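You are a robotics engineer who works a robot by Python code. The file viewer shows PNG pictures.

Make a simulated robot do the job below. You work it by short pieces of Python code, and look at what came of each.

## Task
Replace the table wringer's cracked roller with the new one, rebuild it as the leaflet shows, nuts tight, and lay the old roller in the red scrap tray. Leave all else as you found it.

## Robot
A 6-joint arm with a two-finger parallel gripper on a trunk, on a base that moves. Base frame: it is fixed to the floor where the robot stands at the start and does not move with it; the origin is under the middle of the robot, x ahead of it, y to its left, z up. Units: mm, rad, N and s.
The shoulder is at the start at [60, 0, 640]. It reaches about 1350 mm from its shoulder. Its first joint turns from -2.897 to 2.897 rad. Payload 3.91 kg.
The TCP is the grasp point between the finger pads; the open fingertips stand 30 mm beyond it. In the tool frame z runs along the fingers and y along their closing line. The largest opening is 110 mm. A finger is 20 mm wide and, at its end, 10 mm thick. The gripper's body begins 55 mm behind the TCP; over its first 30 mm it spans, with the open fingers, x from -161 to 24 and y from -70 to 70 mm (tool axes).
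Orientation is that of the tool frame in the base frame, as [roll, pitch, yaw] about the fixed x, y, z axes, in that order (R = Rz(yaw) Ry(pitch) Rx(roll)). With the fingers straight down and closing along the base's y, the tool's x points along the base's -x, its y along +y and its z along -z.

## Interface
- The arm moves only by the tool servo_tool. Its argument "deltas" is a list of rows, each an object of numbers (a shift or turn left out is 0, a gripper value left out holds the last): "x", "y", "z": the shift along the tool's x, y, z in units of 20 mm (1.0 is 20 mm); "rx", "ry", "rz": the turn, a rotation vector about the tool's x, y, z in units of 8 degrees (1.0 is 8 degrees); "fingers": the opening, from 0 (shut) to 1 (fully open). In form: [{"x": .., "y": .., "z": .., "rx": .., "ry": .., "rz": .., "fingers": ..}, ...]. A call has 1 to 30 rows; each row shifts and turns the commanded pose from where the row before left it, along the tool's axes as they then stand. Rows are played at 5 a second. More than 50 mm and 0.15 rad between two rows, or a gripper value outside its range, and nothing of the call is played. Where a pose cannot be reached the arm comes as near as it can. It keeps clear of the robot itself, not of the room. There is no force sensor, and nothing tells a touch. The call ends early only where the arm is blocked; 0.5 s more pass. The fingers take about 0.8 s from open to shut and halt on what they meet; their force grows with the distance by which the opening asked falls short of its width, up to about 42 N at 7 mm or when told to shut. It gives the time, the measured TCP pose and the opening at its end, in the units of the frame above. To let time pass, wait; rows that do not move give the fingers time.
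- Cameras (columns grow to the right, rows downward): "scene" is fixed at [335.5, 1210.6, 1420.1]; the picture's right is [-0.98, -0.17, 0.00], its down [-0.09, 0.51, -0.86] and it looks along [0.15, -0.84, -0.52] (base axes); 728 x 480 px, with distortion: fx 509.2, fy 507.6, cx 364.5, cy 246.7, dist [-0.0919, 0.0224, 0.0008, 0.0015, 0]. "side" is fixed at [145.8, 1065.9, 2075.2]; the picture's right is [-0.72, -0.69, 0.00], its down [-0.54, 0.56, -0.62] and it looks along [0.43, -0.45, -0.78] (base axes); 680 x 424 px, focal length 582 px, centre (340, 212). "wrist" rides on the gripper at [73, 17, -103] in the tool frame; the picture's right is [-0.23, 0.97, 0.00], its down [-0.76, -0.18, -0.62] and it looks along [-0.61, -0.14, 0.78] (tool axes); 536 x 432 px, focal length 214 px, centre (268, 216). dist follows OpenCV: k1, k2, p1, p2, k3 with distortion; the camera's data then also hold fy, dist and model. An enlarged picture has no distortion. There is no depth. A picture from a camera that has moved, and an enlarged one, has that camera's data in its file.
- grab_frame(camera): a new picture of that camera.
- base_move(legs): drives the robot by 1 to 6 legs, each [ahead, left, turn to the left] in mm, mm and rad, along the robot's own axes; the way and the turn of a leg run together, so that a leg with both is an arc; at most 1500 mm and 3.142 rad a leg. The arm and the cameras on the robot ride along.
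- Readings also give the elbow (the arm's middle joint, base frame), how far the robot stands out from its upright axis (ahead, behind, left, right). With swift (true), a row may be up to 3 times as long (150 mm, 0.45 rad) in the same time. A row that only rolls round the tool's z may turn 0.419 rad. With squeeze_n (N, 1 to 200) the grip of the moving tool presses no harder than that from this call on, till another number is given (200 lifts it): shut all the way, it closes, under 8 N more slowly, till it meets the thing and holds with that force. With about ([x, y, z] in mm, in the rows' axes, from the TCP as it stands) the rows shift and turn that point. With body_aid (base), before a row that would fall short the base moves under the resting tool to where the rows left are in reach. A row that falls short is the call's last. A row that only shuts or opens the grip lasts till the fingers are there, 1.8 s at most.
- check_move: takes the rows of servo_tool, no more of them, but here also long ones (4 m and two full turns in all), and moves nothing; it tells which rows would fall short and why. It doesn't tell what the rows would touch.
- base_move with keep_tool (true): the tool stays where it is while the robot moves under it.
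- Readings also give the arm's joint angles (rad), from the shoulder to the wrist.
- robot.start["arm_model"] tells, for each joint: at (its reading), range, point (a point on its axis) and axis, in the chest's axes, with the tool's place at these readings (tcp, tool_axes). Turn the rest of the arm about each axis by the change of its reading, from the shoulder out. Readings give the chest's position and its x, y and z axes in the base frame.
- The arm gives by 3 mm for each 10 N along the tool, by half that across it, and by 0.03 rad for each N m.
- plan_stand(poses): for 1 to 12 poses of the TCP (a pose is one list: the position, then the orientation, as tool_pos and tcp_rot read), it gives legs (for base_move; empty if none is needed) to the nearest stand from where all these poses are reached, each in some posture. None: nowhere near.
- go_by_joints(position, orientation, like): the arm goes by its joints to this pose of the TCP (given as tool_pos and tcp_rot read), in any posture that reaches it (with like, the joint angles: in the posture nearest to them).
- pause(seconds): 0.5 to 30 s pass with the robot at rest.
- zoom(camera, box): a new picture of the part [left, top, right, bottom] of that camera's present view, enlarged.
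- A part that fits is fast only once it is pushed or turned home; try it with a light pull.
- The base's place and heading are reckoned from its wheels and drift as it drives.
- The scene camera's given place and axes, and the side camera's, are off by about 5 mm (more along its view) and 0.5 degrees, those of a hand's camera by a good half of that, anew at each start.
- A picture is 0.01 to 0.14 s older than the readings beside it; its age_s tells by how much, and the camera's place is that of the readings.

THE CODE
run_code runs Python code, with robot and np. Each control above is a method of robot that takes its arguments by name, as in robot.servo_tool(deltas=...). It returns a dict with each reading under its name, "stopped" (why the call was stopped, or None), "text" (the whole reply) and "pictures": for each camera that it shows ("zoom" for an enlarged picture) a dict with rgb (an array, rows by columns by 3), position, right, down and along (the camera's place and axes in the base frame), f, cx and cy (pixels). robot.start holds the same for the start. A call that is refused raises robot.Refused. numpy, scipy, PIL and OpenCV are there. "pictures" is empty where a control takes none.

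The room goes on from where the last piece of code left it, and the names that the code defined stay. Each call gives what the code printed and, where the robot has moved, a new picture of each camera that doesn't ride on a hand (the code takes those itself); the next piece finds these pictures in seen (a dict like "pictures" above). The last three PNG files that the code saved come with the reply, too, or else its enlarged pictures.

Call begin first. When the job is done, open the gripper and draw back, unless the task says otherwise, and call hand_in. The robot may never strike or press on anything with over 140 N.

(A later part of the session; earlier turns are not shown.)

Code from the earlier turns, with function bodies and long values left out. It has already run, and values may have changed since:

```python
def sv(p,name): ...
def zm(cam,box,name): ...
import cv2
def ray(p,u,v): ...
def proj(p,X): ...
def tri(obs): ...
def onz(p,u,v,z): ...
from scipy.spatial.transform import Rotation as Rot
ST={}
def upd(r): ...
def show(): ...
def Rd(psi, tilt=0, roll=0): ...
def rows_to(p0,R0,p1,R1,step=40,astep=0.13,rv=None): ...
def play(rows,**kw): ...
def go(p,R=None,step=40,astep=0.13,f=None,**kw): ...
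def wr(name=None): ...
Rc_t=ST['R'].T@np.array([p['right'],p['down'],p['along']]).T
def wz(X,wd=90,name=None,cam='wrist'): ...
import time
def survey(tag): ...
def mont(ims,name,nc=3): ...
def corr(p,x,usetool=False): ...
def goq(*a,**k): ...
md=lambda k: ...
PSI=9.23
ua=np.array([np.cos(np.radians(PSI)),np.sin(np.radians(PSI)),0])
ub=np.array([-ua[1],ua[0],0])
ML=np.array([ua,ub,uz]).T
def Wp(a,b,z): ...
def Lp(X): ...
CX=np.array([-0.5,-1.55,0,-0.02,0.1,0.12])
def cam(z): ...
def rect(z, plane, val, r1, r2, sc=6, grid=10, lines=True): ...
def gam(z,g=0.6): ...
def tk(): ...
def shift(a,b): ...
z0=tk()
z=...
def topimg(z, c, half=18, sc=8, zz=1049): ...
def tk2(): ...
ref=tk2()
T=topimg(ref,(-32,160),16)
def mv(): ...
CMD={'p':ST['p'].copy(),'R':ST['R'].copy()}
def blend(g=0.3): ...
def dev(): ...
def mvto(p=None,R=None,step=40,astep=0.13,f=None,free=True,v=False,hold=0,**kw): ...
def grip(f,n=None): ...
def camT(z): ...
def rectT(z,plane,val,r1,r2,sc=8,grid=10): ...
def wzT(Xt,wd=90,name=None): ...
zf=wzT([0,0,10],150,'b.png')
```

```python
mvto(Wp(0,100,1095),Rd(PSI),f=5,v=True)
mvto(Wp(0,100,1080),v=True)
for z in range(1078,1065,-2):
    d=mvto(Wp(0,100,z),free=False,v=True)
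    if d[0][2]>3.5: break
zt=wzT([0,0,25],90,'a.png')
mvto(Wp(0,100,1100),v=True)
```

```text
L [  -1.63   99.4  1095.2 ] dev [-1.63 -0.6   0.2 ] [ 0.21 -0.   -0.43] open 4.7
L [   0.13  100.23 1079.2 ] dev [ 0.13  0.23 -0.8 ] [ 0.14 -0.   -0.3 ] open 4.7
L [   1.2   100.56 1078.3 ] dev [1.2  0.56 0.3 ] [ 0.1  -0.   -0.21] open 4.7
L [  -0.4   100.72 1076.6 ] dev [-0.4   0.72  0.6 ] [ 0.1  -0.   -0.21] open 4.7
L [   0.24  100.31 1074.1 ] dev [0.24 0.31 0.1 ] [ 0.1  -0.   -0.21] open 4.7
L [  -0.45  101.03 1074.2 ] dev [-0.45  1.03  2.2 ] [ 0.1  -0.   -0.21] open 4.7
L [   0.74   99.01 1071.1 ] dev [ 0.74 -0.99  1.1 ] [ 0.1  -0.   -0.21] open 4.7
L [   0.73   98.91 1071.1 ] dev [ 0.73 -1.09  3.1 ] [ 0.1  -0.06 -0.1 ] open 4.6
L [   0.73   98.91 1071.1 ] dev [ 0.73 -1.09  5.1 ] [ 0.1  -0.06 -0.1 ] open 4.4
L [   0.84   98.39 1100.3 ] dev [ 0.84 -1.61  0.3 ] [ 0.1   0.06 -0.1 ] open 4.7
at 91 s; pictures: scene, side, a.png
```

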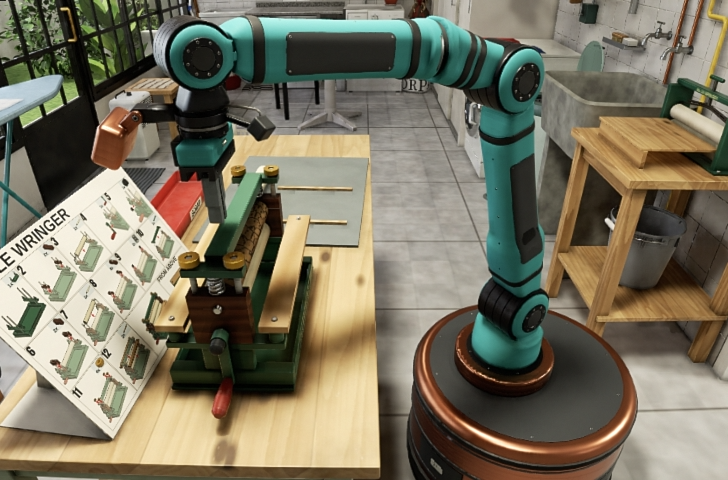

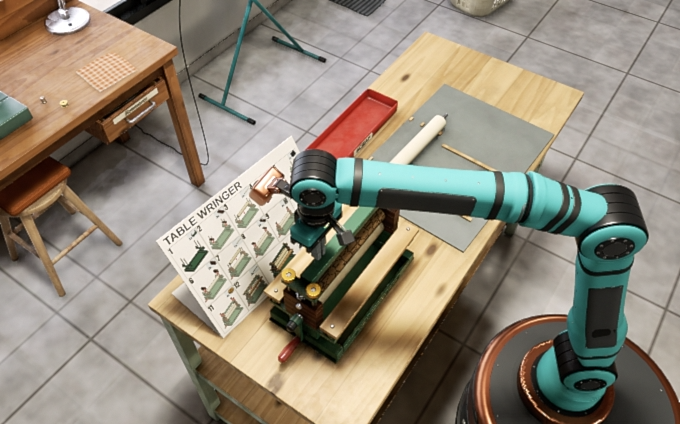

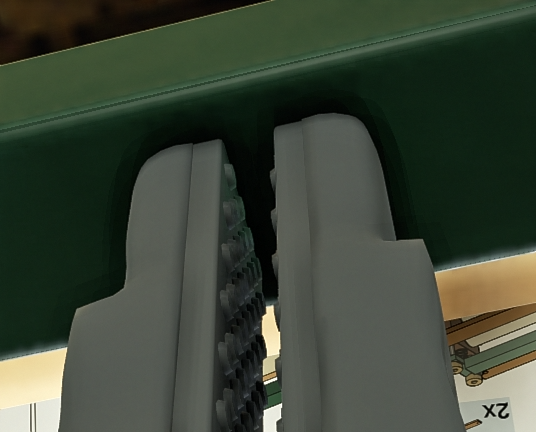

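```python
TIP=25
mvto(Wp(0,100,1130),f=110)
mv_=[]
for a,b,zz in [(0,-400,1130),(170,-330,1100),(200,-600,1100),(0,-600,1100)]:
    mvto(Wp(a,b,zz),Rd(PSI),v=True)
    z=wz(Wp(a+20,b,805),330);mv_.append(z)
mont([rect(z,'z',805,(-200,460),(-860,-200),sc=1.2,grid=50) for z in mv_],'a.png',2)
```

```text
L [  -0.59 -401.05 1127.2 ] dev [-0.59 -1.05 -2.8 ] [-0.02 -0.29 -0.03] open 110.0
L [ 170.21 -331.34 1098.7 ] dev [ 0.21 -1.34 -1.3 ] [-0.02 -0.23 -0.14] open 110.0
L [ 200.23 -599.83 1101.  ] dev [0.23 0.17 1.  ] [-0.02 -0.23 -0.14] open 110.0
L [   1.56 -601.69 1100.6 ] dev [ 1.56 -1.69  0.6 ] [ 0.15 -0.06  0.43] open 110.0
at 103 s; pictures: scene, side, a.png
```

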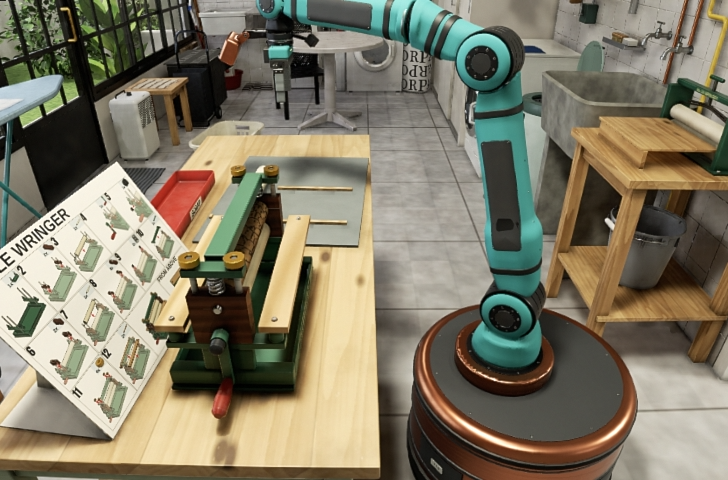

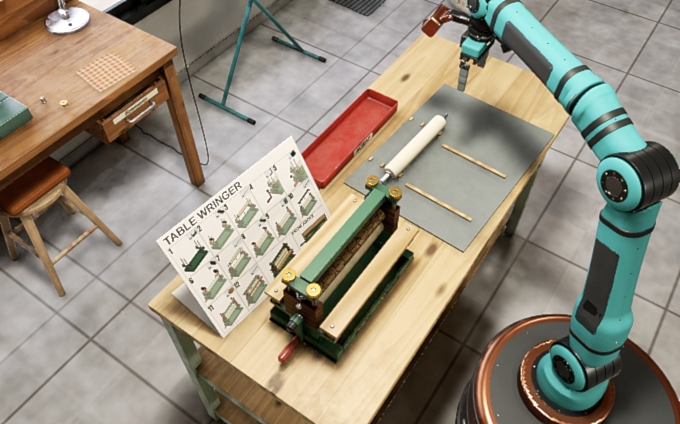

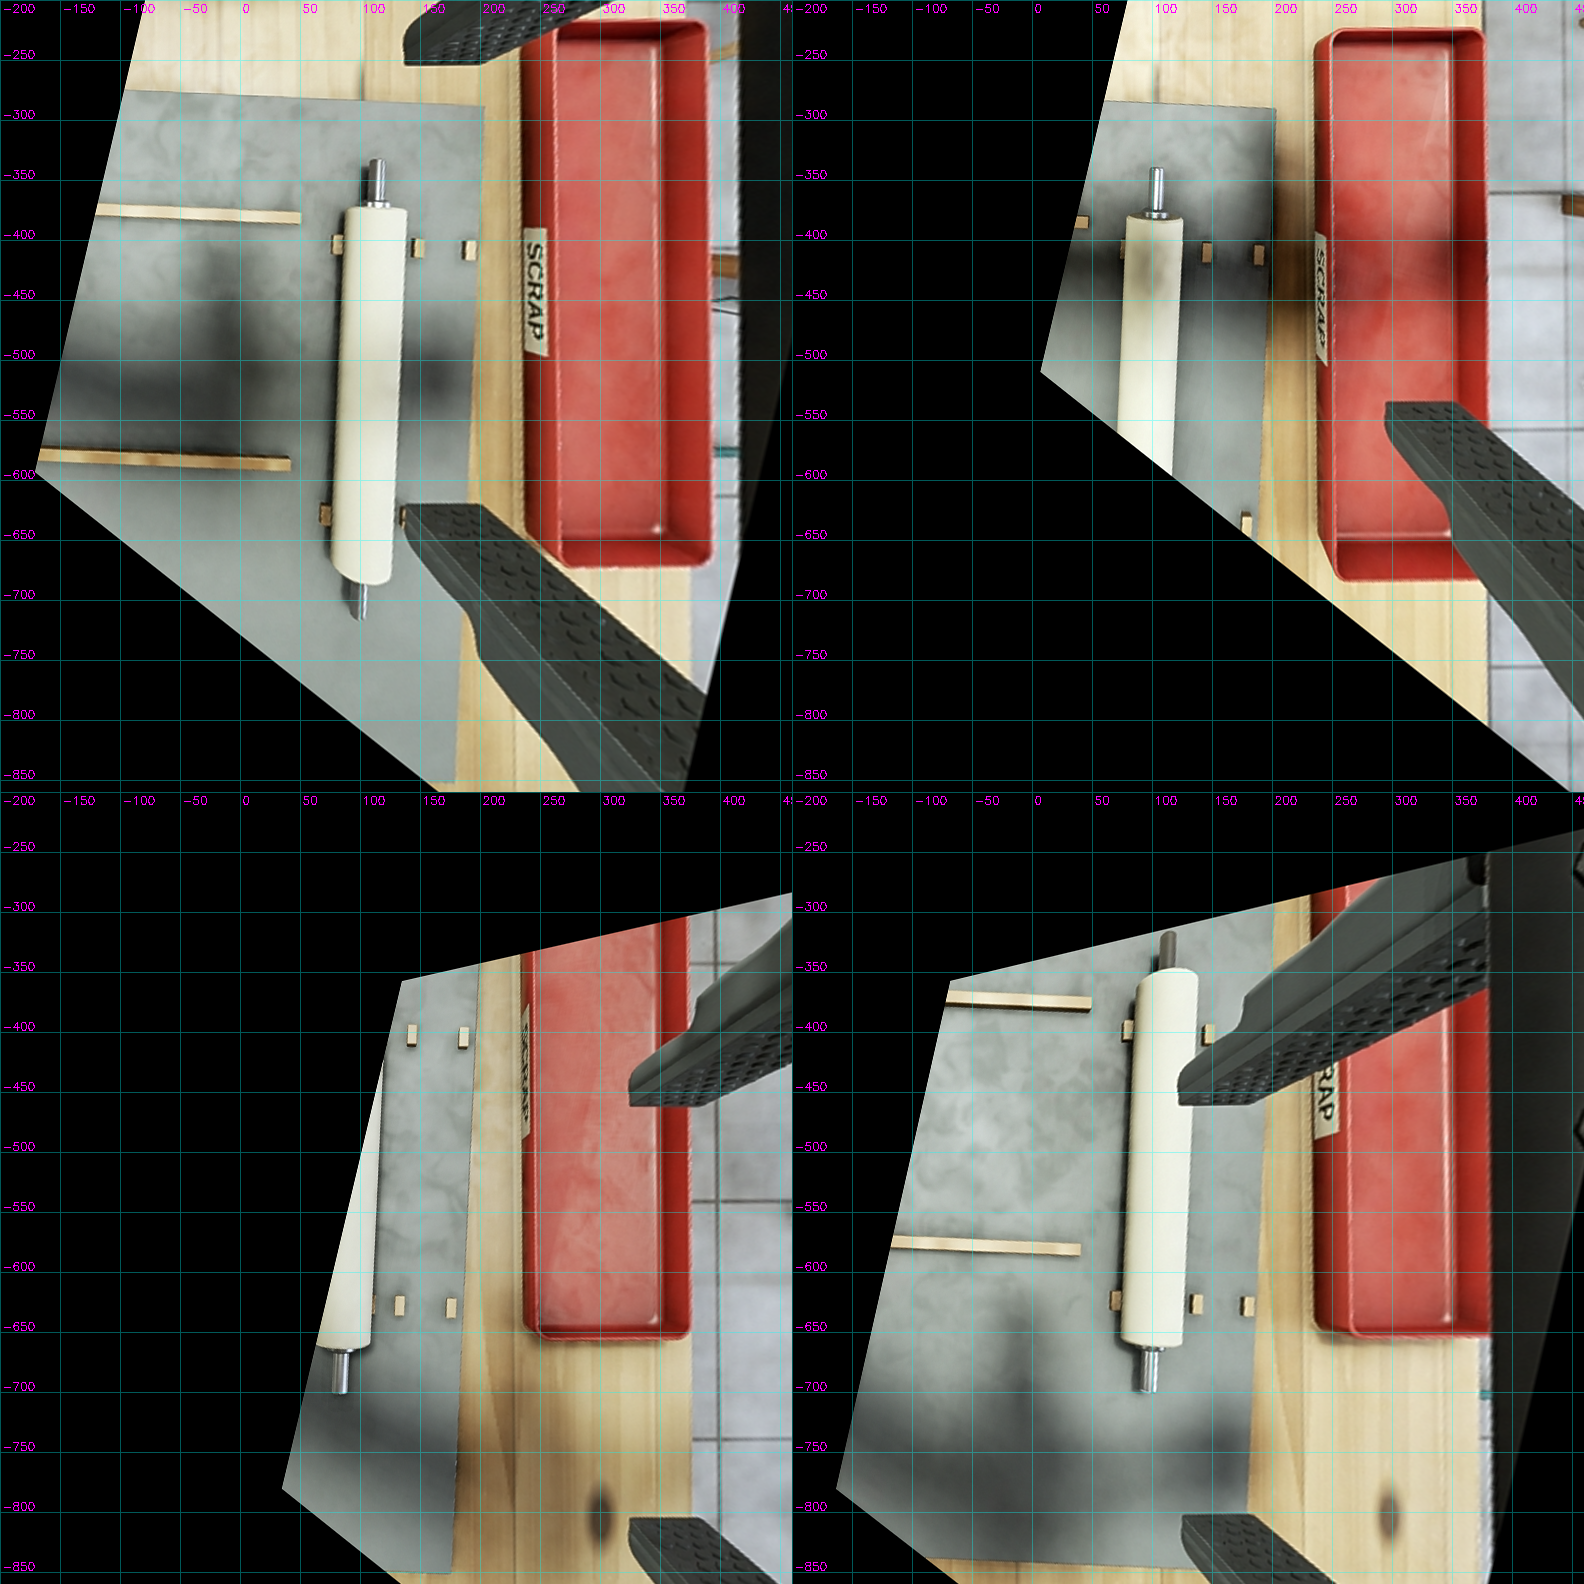

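```python
NUT={'NA':(-32.2,160),'NB':(31.8,160),'FA':(-32.2,-160),'FB':(31.8,-160)}
def Rl(ps,tilt=0,roll=0): return Rd(PSI+ps,tilt,roll)
mvto(Wp(-32,-100,1140),Rl(-40))
mvto(Wp(*NUT['NA'],1110),Rl(-75),f=40,v=True)
mvto(Wp(*NUT['NA'],1085),v=True)
z1=wzT([0,0,35],90)
mvto(Wp(*NUT['NA'],1063.5),step=15,v=True)
z2=wzT([0,0,15],100,'b.png')
mont([rectT(gam(z1),'z',36,(-35,35),(-30,30)),rectT(gam(z2),'z',14.5,(-35,35),(-30,30))],'a.png',2)
```

```text
L [ -34.09  159.58 1109.4 ] dev [-1.89 -0.42 -0.6 ] [-0.1  -0.06 -0.15] open 39.8
L [ -31.46  162.09 1085.7 ] dev [0.74 2.09 0.7 ] [0.08 0.06 0.06] open 39.8
L [ -31.41  159.25 1065.9 ] dev [ 0.79 -0.75  2.4 ] [0.04 0.1  0.04] open 39.8
at 110 s; pictures: scene, side, b.png, a.png
```

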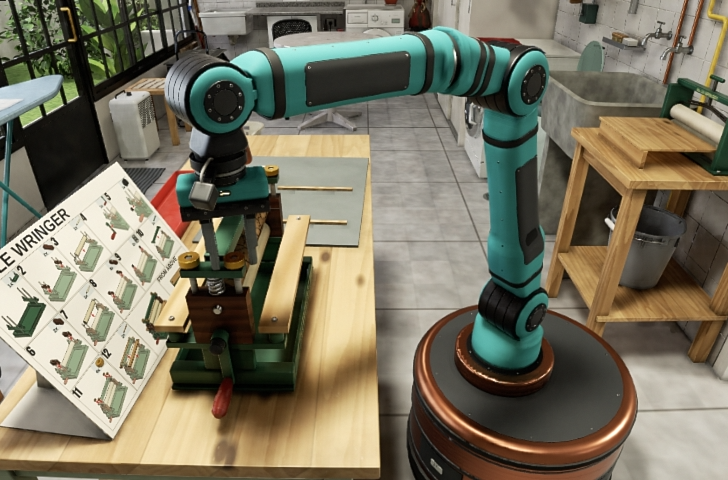

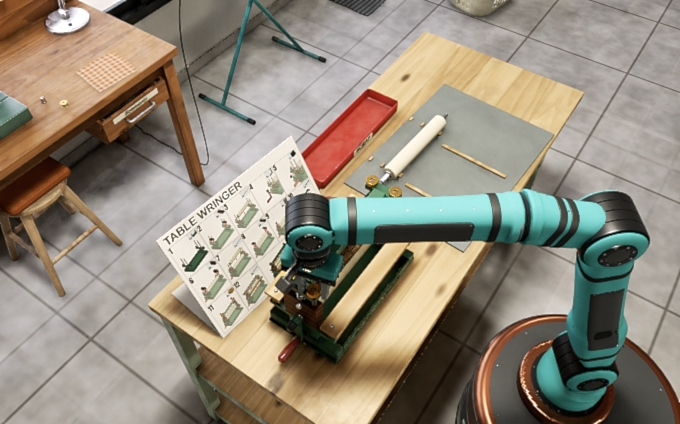

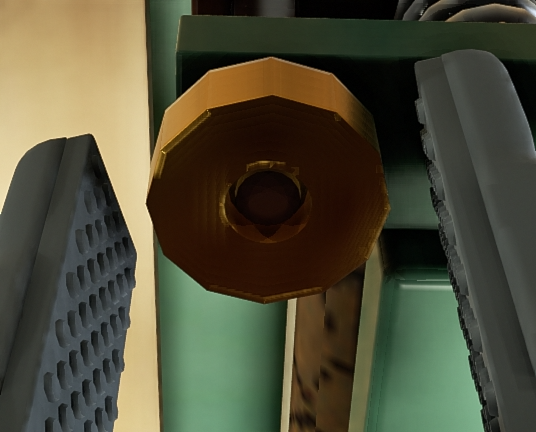

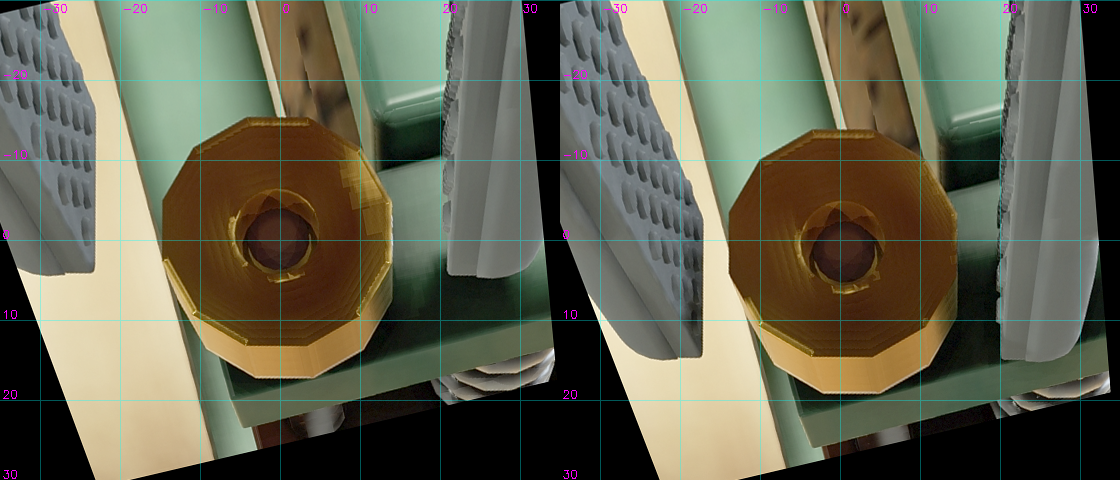

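```python
print(grip(0,200),dev())
for ps in (-73,-71,-69,-66,-62,-55,-45):
    d=mvto(R=Rl(ps),free=False,v=True)
    if abs(d[1][2])>5: break
z2=wzT([0,0,15],100)
mont([rectT(gam(z2),'z',14.5,(-35,35),(-30,30))],'a.png',1)
```

```text
27.7 (array([ 0.6 , -0.23,  1.58]), array([0.03, 0.07, 0.15]))
L [ -31.43  159.76 1065.8 ] dev [ 0.53 -0.02  1.58] [-0.24  0.2  -0.03] open 27.5
L [ -31.35  159.65 1065.7 ] dev [ 0.61 -0.13  1.48] [-0.18  0.16 -0.26] open 26.9
L [ -31.37  159.55 1065.7 ] dev [ 0.6  -0.23  1.48] [-0.13  0.17 -0.48] open 27.1
L [ -31.27  159.53 1065.7 ] dev [ 0.7  -0.24  1.48] [-0.26  0.3  -0.16] open 27.1
L [ -31.25  159.63 1065.7 ] dev [ 0.71 -0.15  1.48] [-0.2   0.26 -0.38] open 27.1
L [ -31.25  159.63 1065.8 ] dev [ 0.71 -0.15  1.58] [-0.23  0.23 -0.16] open 27.1
L [ -31.27  159.53 1065.8 ] dev [ 0.7  -0.24  1.58] [-0.06  0.15 -0.07] open 27.1
at 115 s; pictures: scene, side, a.png
```

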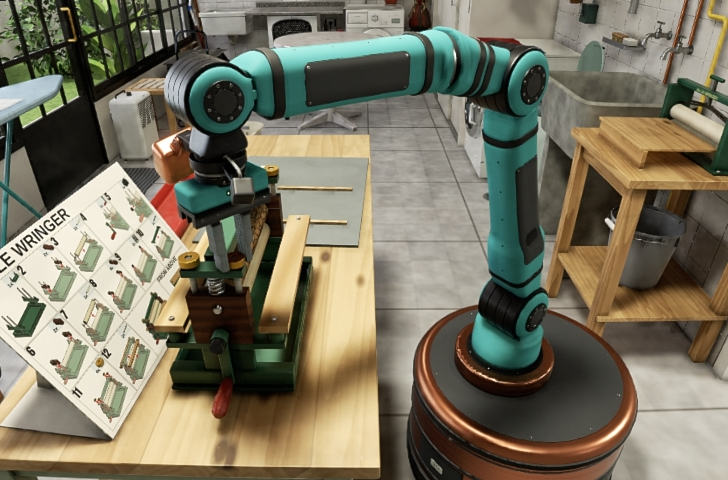

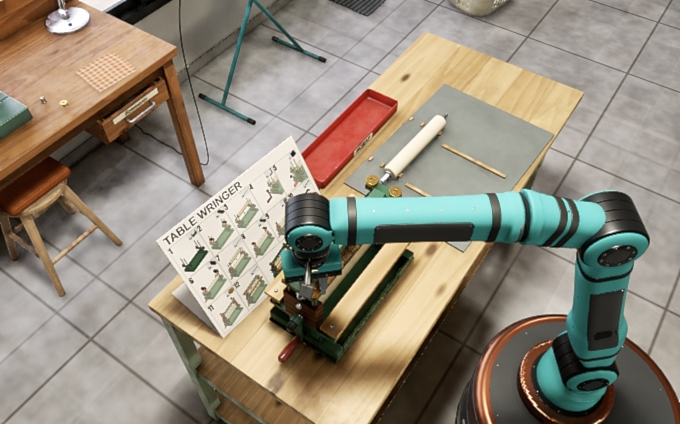

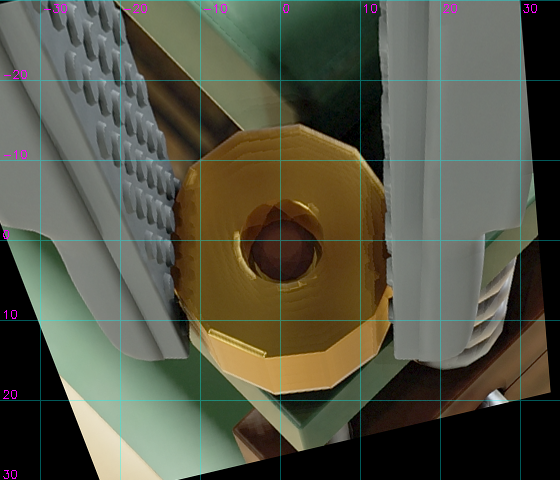

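```python
def sz(X,wd=120,camn='scene'):
    return wz(X,wd,cam=camn)
ims=[]
mvto(R=Rl(7),free=False,v=True)
print(grip(38))
mvto(R=Rl(-88),astep=0.4,v=True)
ims.append(sz(Wp(0,160,1035))['rgb']); zs=[wzT([0,0,15],100)]
for k in range(3):
    o=grip(0)
    d=mvto(R=Rl(7),astep=0.2,free=False,v=True)
    grip(38)
    mvto(R=Rl(-88),astep=0.4)
    ims.append(sz(Wp(0,160,1035))['rgb']); zs.append(wzT([0,0,15],100))
mont(ims,'a.png',2);mont([rectT(gam(z),'z',15,(-25,25),(-25,25)) for z in zs],'b.png',4)
```

```text
L [ -31.01  160.5  1064.4 ] dev [0.96 0.73 0.18] [-0.05  0.17  0.08] open 27.1
37.9
L [ -31.27  160.14 1063.1 ] dev [ 0.7   0.36 -1.12] [ 0.01 -0.38 -0.27] open 37.9
L [ -31.07  159.5  1064.1 ] dev [ 0.69 -0.39  0.22] [-0.24  0.26  0.19] open 26.8
L [ -32.63  159.85 1064.8 ] dev [-0.86 -0.41  1.  ] [-0.32  0.48  0.19] open 26.8
L [ -31.96  160.25 1065.1 ] dev [-0.31  0.02  0.82] [-0.18  0.21  0.13] open 26.9
at 135 s; pictures: scene, side, a.png, b.png
```

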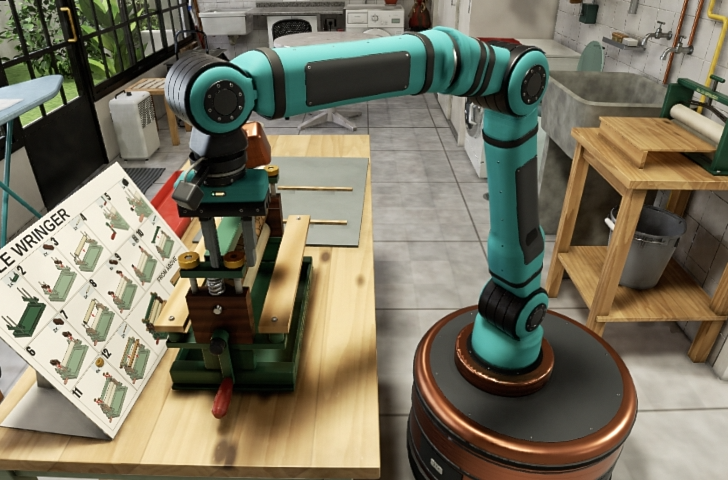

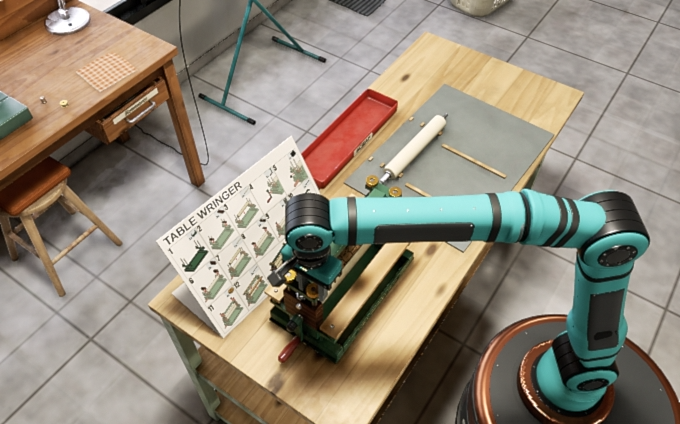

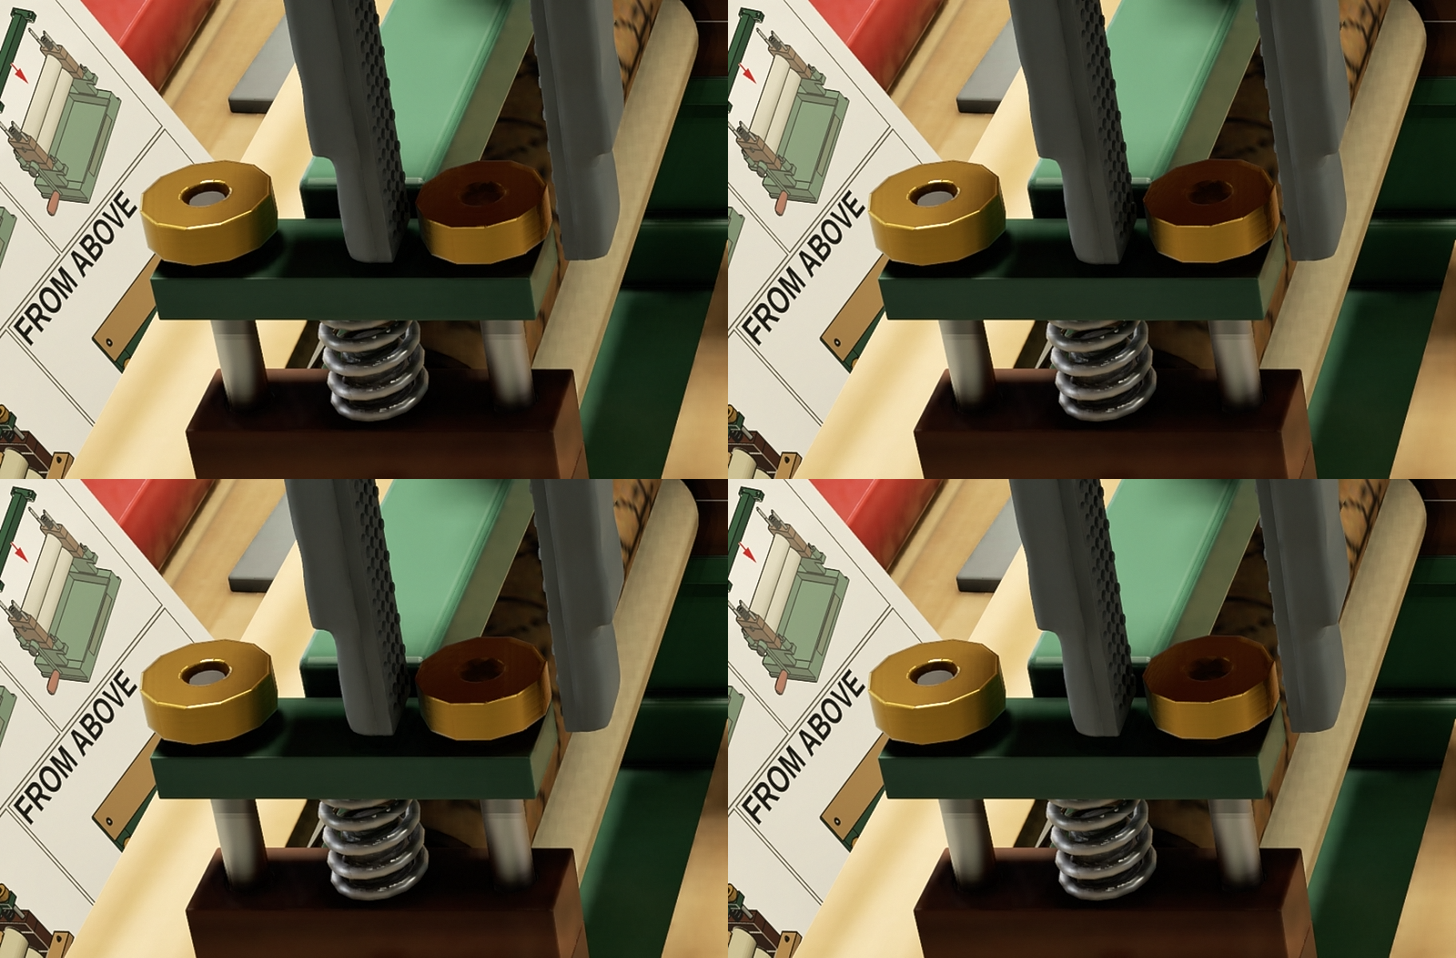

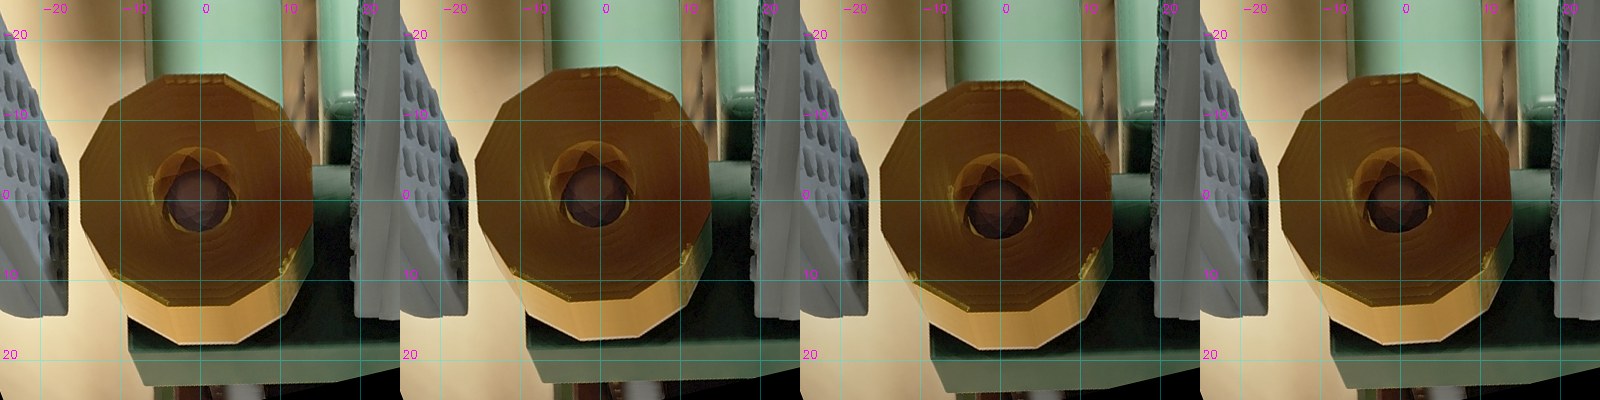

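```python
t0=time.time()
turned={'NA':82+3*95,'NB':0,'FA':0,'FB':0}
def stroke(n,p0,p1,z0,dz=0,op=38,astep=0.25,v=False):
    # fingers are open round the nut at heading p0
    o=grip(0)
    d=turn(p0,p1,z0+dz,n,astep)
    o2=ST['o']
    grip(op)
    turned[n]+=p1-p0
    if v: print(n,turned[n],'open',o,o2,'dev',d[0],d[1])
    return d
def turn(p0,p1,z,n,astep=0.4,free=False):
    # pure roll about the vertical, any angle, with a height change
    p=Wp(*NUT[n],z);R0=CMD['R'];R1=Rl(p1)
    rv=Rot.from_matrix(R0.T@R1).as_rotvec()
    want=-np.radians(p1-p0)
    N=int(np.ceil(abs(want)/astep)) if abs(want)>1e-6 else 1
    rows=[];Rp=R0;pp=CMD['p'].copy();p00=pp.copy()
    for i in range(1,N+1):
        Ri=Rl(p0+(p1-p0)*i/N);pi=p00+(p-p00)*i/N
        w=np.degrees(Rot.from_matrix(Rp.T@Ri).as_rotvec())/8;d=Rp.T@(pi-pp)/20
        rows.append(dict(x=float(d[0]),y=float(d[1]),z=float(d[2]),rx=float(w[0]),ry=float(w[1]),rz=float(w[2])));Rp=Ri;pp=pi
    r=play(rows)
    if r.get('stopped'):
        CMD['p']=ST['p'].copy();CMD['R']=ST['R'].copy();raise RuntimeError('stopped '+str(r['stopped']))
    CMD['p']=p;CMD['R']=R1;d=dev()
    if free: blend(0.2)
    return d
try:
    stroke('NA',-88,2,1064,0.3,astep=0.14,v=True)
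    turn(2,-88,1064,'NA',astep=0.14,free=True)
except robot.Refused as e: print(e)
print(time.time()-t0)
```

```text
NA 457 open 26.7 26.7 dev [-0.42  1.17  1.5 ] [-0.21  0.28 -0.31]
20.505781173706055
at 142 s; pictures: scene, side
```

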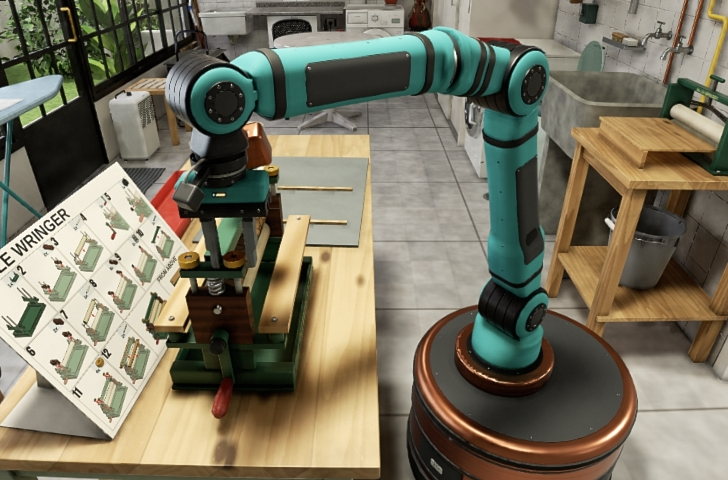

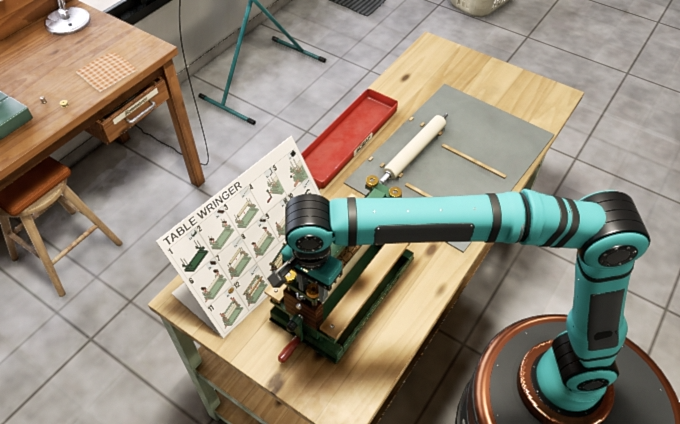

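```python
def turn(p0,p1,z,n,astep=0.4,free=False,pre=None,post=None):
    rows=list(pre or [])
    p=Wp(*NUT[n],z);R0=Rl(p0)
    if np.linalg.norm(p-CMD['p'])>0.02 or Rot.from_matrix(R0.T@CMD['R']).magnitude()>1e-4:
        rows+=rows_to(CMD['p'],CMD['R'],p,R0)
    want=-np.radians(p1-p0);N=int(np.ceil(abs(want)/astep))
    rows+=[{'rz':float(np.degrees(want/N)/8)} for i in range(N)]+list(post or [])
    r=play(rows)
    if r.get('stopped'):
        CMD['p']=ST['p'].copy();CMD['R']=ST['R'].copy();raise RuntimeError('stopped '+str(r['stopped']))
    CMD['p']=p;CMD['R']=Rl(p1);d=dev()
    if free: blend(0.15)
    return d
def cyc(n,p0,p1,z,op=38,astep=0.3,v=True,back=True):
    d=turn(p0,p1,z,n,astep,pre=[{'fingers':0}]);o=ST['o']
    turned[n]+=p1-p0
    if back: d2=turn(p1,p0,z,n,0.41,free=True,pre=[{'fingers':op/110}])
    if v: print(n,turned[n],'open',o,'dev',d[0],d[1],'' if not back else d2[0])
    return d
t0=time.time()
for k in range(7): cyc('NA',-88,2,1064.5+0.2*k)
print(time.time()-t0)
mont([ims[0],sz(Wp(0,160,1035))['rgb']],'a.png',2)
```

```text
NA 547 open 27.2 dev [0.94 1.45 0.9 ] [-0.03 -0.12  0.15] [-1.09 -0.44  1.3 ]
NA 637 open 27.1 dev [ 1.26 -0.93  1.6 ] [-0.1   0.11  0.32] [ 0.23 -1.67  1.5 ]
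NA 727 open 26.8 dev [0.96 0.94 1.4 ] [-0.14 -0.12  0.03] [-0.15 -0.9  -0.7 ]
NA 817 open 27.0 dev [ 0.19 -0.65 -0.4 ] [-0.15  0.17  0.26] [ 0.36 -0.88  0.8 ]
NA 907 open 26.7 dev [ 1.13 -0.5   1.6 ] [-0.14 -0.12 -0.2 ] [0.31 0.04 0.5 ]
NA 997 open 26.9 dev [ 0.08 -0.13 -0.1 ] [0.15 0.06 0.49] [ 0.49 -0.09  0.1 ]
NA 1087 open 26.7 dev [-0.02 -0.11  0.1 ] [-0.14 -0.12  0.38] [-0.45 -0.24 -0.7 ]
72.45013999938965
at 171 s; pictures: scene, side, a.png
```

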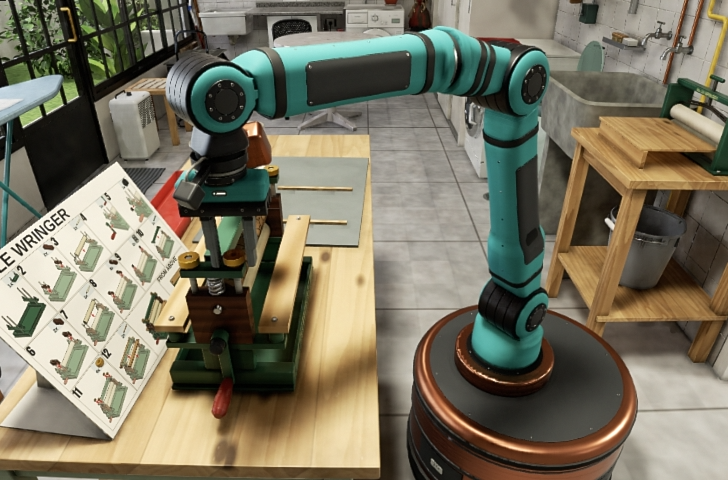

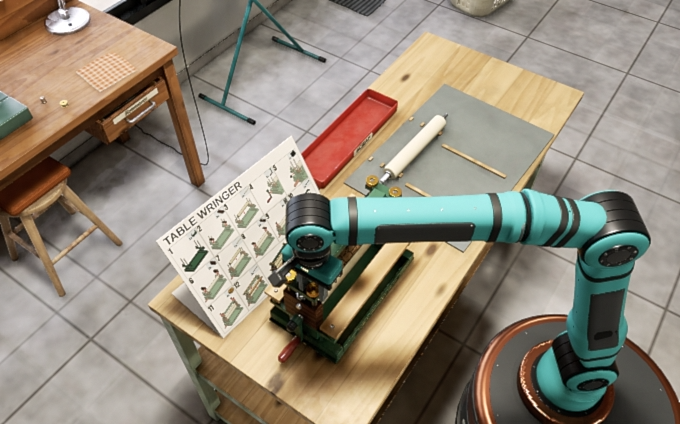

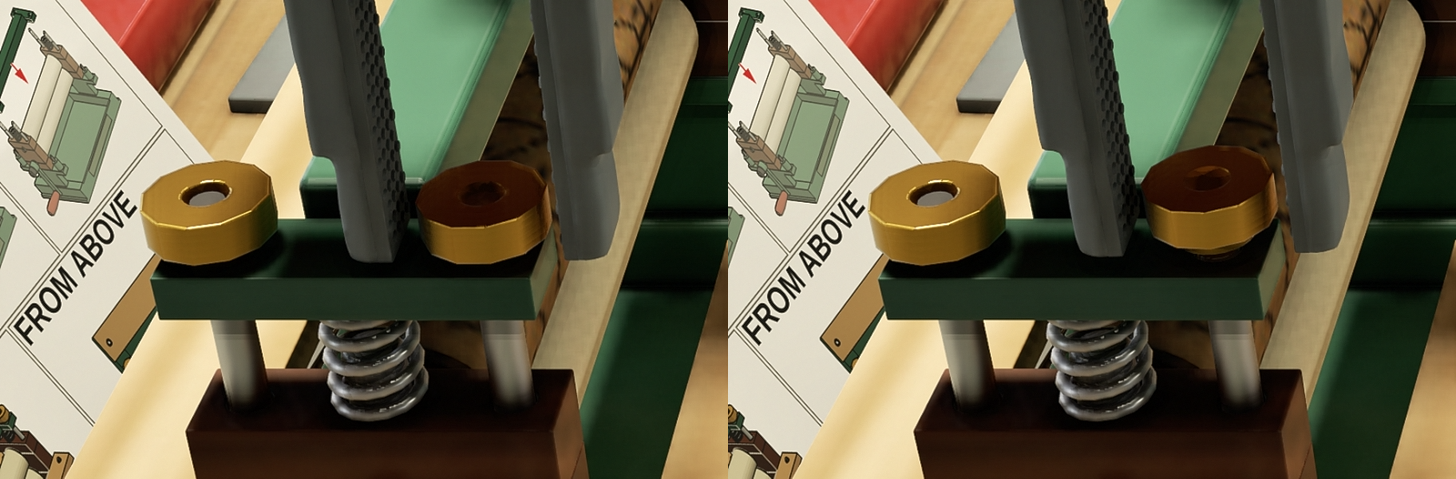

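```python
def rise(n): return turned[n]*1.5/360*0.98
def longcyc(n,p0,p1,test=True):
    z=max(1073,1064.5+rise(n))
    mvto(Wp(*NUT[n],z),Rl(p0))
    d=turn(p0,p1,z,n,0.35,pre=[{'fingers':0}]);o=ST['o'];turned[n]+=p1-p0
    z1=ST['p'][2]
    if test:
        d2=mvto(Wp(*NUT[n],z+1.4+5),free=False);up=ST['p'][2]-z1
        print(n,turned[n],'rise %.1f'%rise(n),'open',o,'dev',d[0],d[1],'pull',d2[0],'up %.1f'%up)
        if d2[0][2]>-2.5: return True
        mvto(Wp(*NUT[n],z+1.4),free=False)
    else: print(n,turned[n],'rise %.1f'%rise(n),'open',o,'dev',d[0],d[1])
    turn(p1,p0,CMD['p'][2],n,0.41,free=True,pre=[{'fingers':38/110}])
    return False
t0=time.time()
mvto(Wp(*NUT['NA'],1073),v=True)
turn(-88,-128,1073,'NA',free=True)
for k in range(4):
    if longcyc('NA',-128,202): break
print(time.time()-t0);show()
mont([ims[0],sz(Wp(0,160,1035))['rgb']],'a.png',2)
```

```text
L [ -31.67  160.81 1074.8 ] dev [0.53 0.81 1.8 ] [0.15 0.04 0.35] open 38.1
NA 1417 rise 5.8 open 26.7 dev [1.59 0.44 1.4 ] [0.09 0.16 0.34] pull [ 1.7   0.52 -5.  ] up 0.0
NA 1747 rise 7.1 open 28.4 dev [-0.86  0.94  1.3 ] [-0.    0.25 -0.06] pull [ 0.8  -0.04 -0.4 ] up 4.7
46.452709436416626
t 189.1 p [ 609.6  659.9 1079. ] rot [3.141, 0.003, 0.541] open 28.4 q [-0.82  0.18  0.    1.35  0.    1.62 -2.87]
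at 189 s; pictures: scene, side, a.png
```

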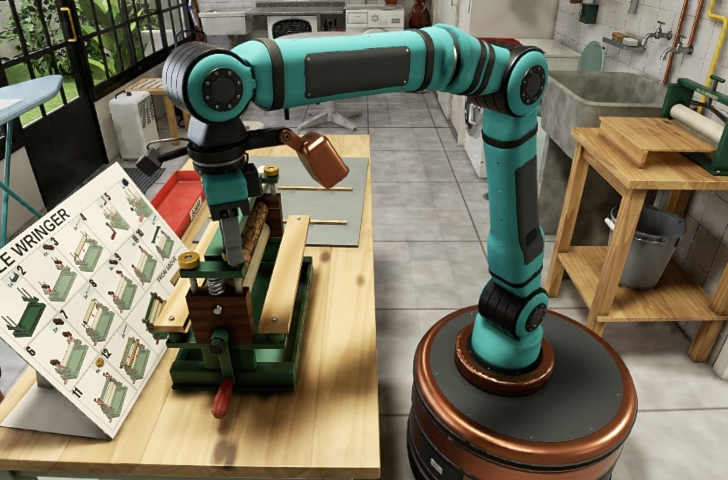

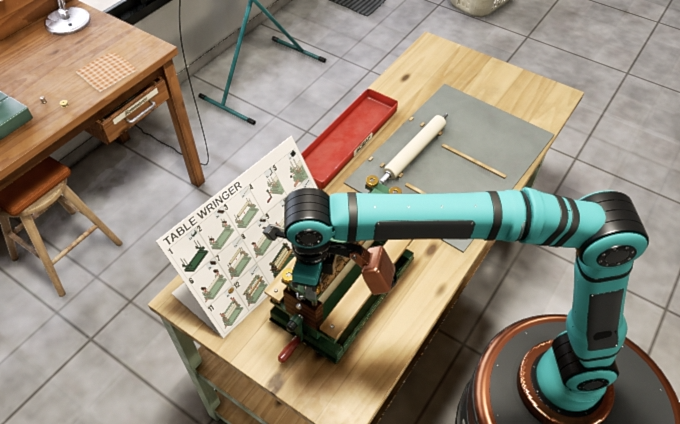

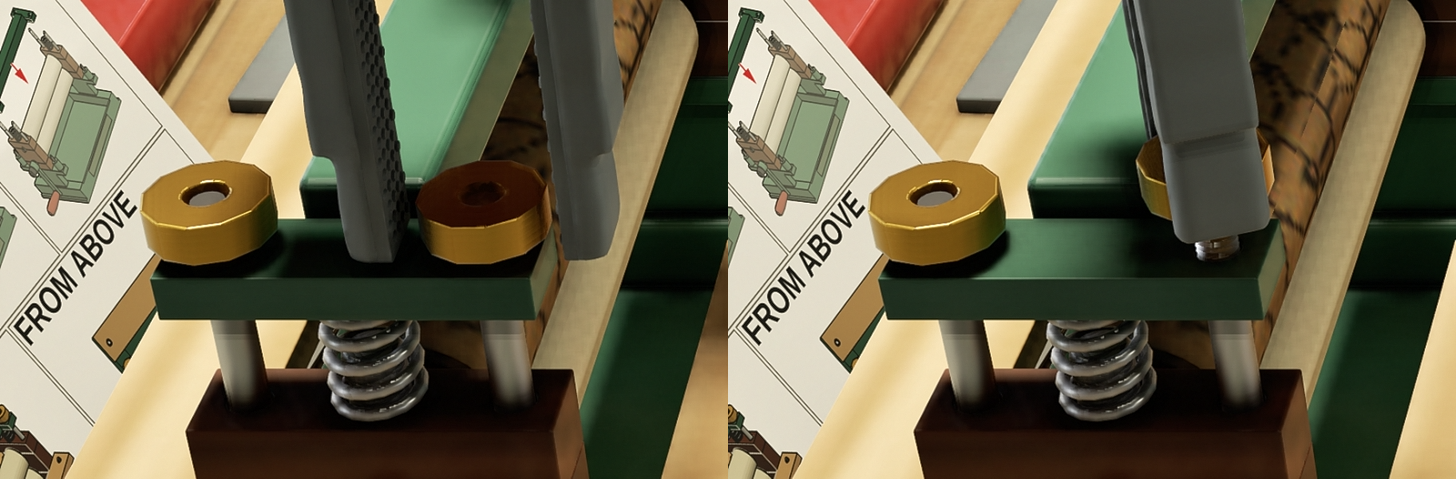

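```python
mvto(Wp(*NUT['NA'],1090),step=6,free=False,v=True)
mvto(Wp(*NUT['NA'],1115),step=15,v=True)
turn(202,90,1115,'NA',0.35,free=True)
z=wzT([0,0,25],100,'b.png')
mont([sz(Wp(0,160,1055))['rgb'],rectT(gam(z),'z',17,(-30,30),(-30,30))],'a.png',2);show()
```

```text
L [ -31.87  158.92 1089.3 ] dev [ 0.33 -1.08 -0.7 ] [ 0.04  0.14 -0.23] open 28.4
L [ -32.94  159.8  1114.2 ] dev [-0.74 -0.2  -0.8 ] [ 0.02  0.19 -0.23] open 28.4
t 192.4 p [ 607.8  659.2 1114.7] rot [-3.141, -0.004, -1.406] open 28.4 q [-0.83  0.19  0.    1.26 -0.    1.69 -0.92]
at 192 s; pictures: scene, side, b.png, a.png
```

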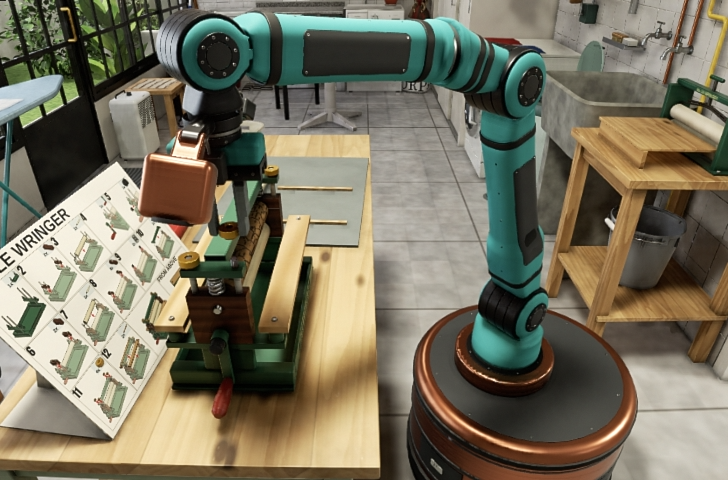

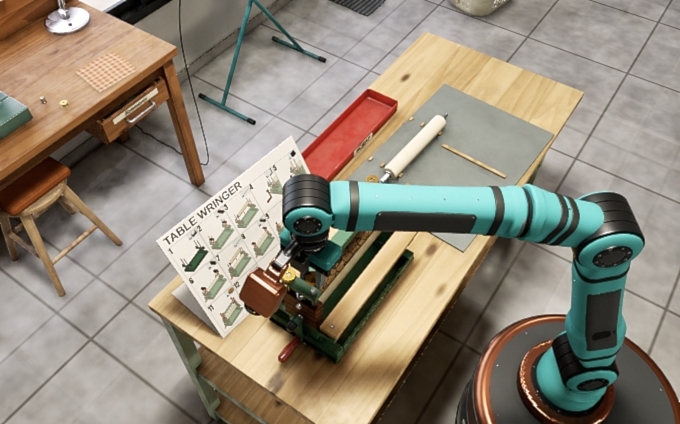

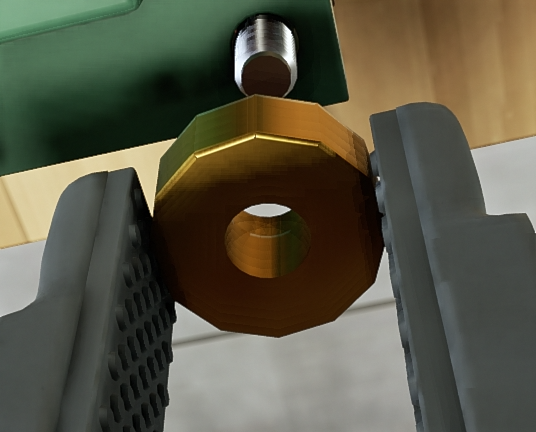

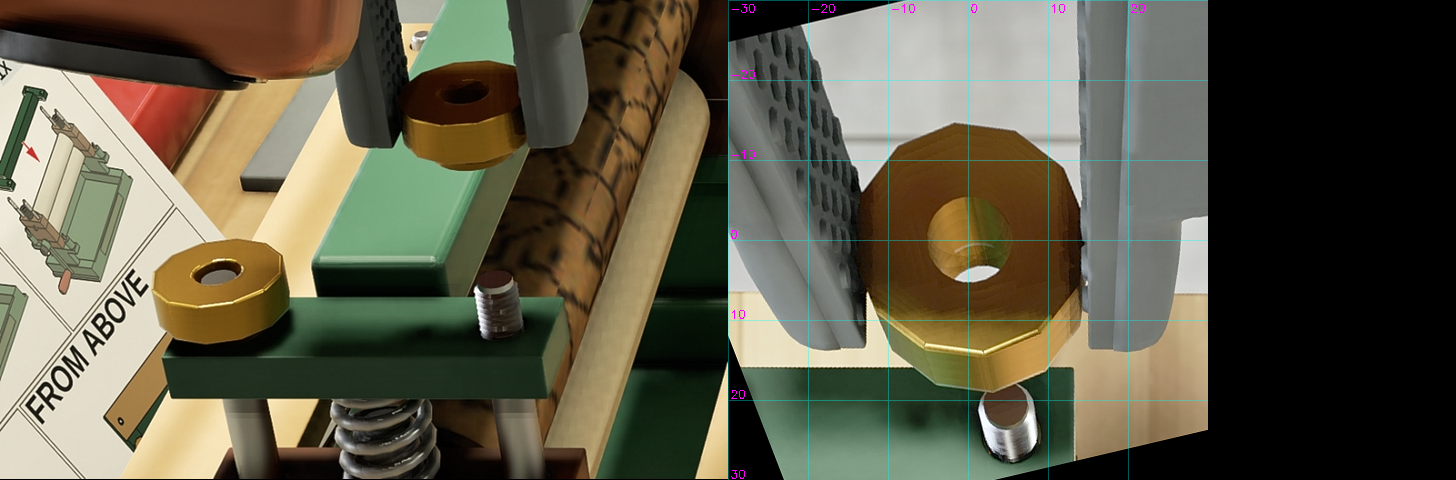

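```python
def touch_down(a,b,z0,zmin,stepz=2,thr=2.6,v=True):
    z=z0
    while z>zmin:
        z-=stepz
        d=mvto(Wp(a,b,z),free=False)
        if v: print('z',z,'dev',d[0],d[1])
        if d[0][2]>thr:
            z1=ST['p'][2]
            d=mvto(Wp(a,b,z-1),free=False)
            if d[0][2]>thr+0.6 and abs(ST['p'][2]-z1)<0.45: return ST['p'][2]
    return None
PARK={'NA':(-125,-430),'NB':(-125,-520),'FA':(-125,-650),'FB':(-125,-740)}
mvto(Wp(-110,-100,1120),Rl(45))
mvto(Wp(*PARK['NA'],1080),Rl(0))
mvto(Wp(*PARK['NA'],880),v=True)
mvto(Wp(*PARK['NA'],853),step=10,v=True)
zc=touch_down(*PARK['NA'],852,830);print(zc)
z=wzT([0,0,25],100,'b.png')
```

```text
L [-122.74 -427.09  879.1 ] dev [ 2.26  2.91 -0.9 ] [0.14 0.05 0.02] open 28.4
L [-122.34 -429.59  851.  ] dev [ 2.66  0.41 -2.  ] [0.1  0.15 0.01] open 28.4
z 850 dev [-0.47 -0.8  -0.9 ] [0.07 0.1  0.01]
z 848 dev [ 0.36 -0.63  0.6 ] [0.07 0.1  0.01]
z 846 dev [-0.05 -0.67  0.7 ] [0.07 0.1  0.01]
z 844 dev [0.23 0.4  0.9 ] [0.07 0.1  0.01]
z 842 dev [-0.06 -1.38  1.4 ] [0.07 0.1  0.01]
z 840 dev [-0.05 -1.28  3.4 ] [-0.1   0.1   0.01]
843.3
at 204 s; pictures: scene, side, b.png
```

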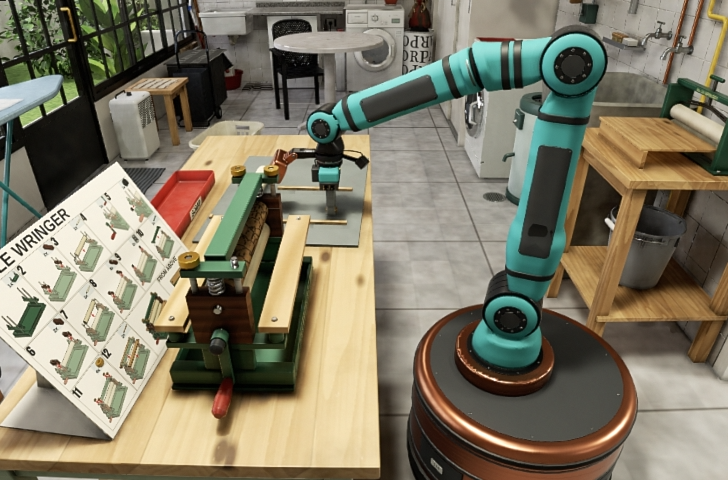

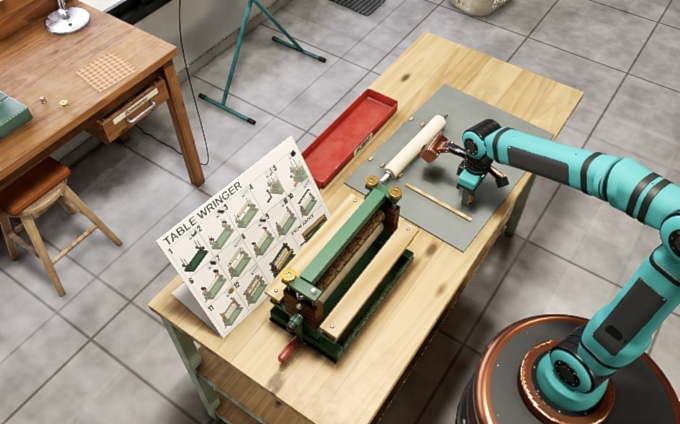

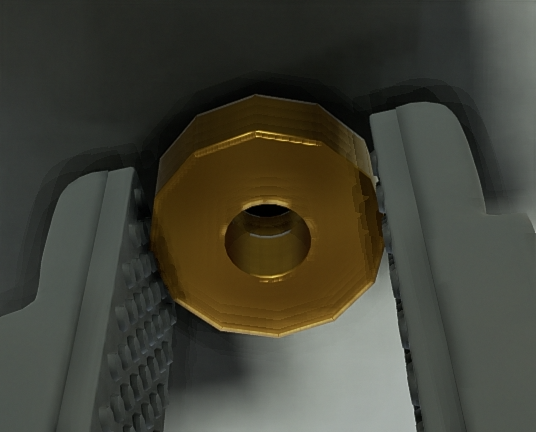

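```python
MAT=810
mvto(Wp(*PARK['NA'],842.5),free=False);grip(42)
mvto(Wp(*PARK['NA'],880),step=15);zp=wzT([0,0,55],100)
mvto(Wp(*PARK['NA'],1110),step=48)
def goto_nut(n,ps):
    mvto(Wp(*NUT[n],1115),Rl(ps),f=39,step=45)
    mvto(Wp(*NUT[n],1085),v=True)
    mvto(Wp(*NUT[n],1064),step=12,v=True)
    return wzT([0,0,15],100)
z=goto_nut('NB',15)
mont([rect(zp,'z',826,(-155,-95),(-460,-400),sc=8),rectT(gam(z),'z',15,(-30,30),(-30,30))],'a.png',2)
```

```text
L [  29.91  158.81 1086.1 ] dev [-1.89 -1.19  1.1 ] [-0.34 -0.05 -0.29] open 38.7
L [  32.32  159.94 1064.9 ] dev [ 0.52 -0.06  0.9 ] [-0.27  0.08 -0.2 ] open 38.7
at 213 s; pictures: scene, side, a.png
```

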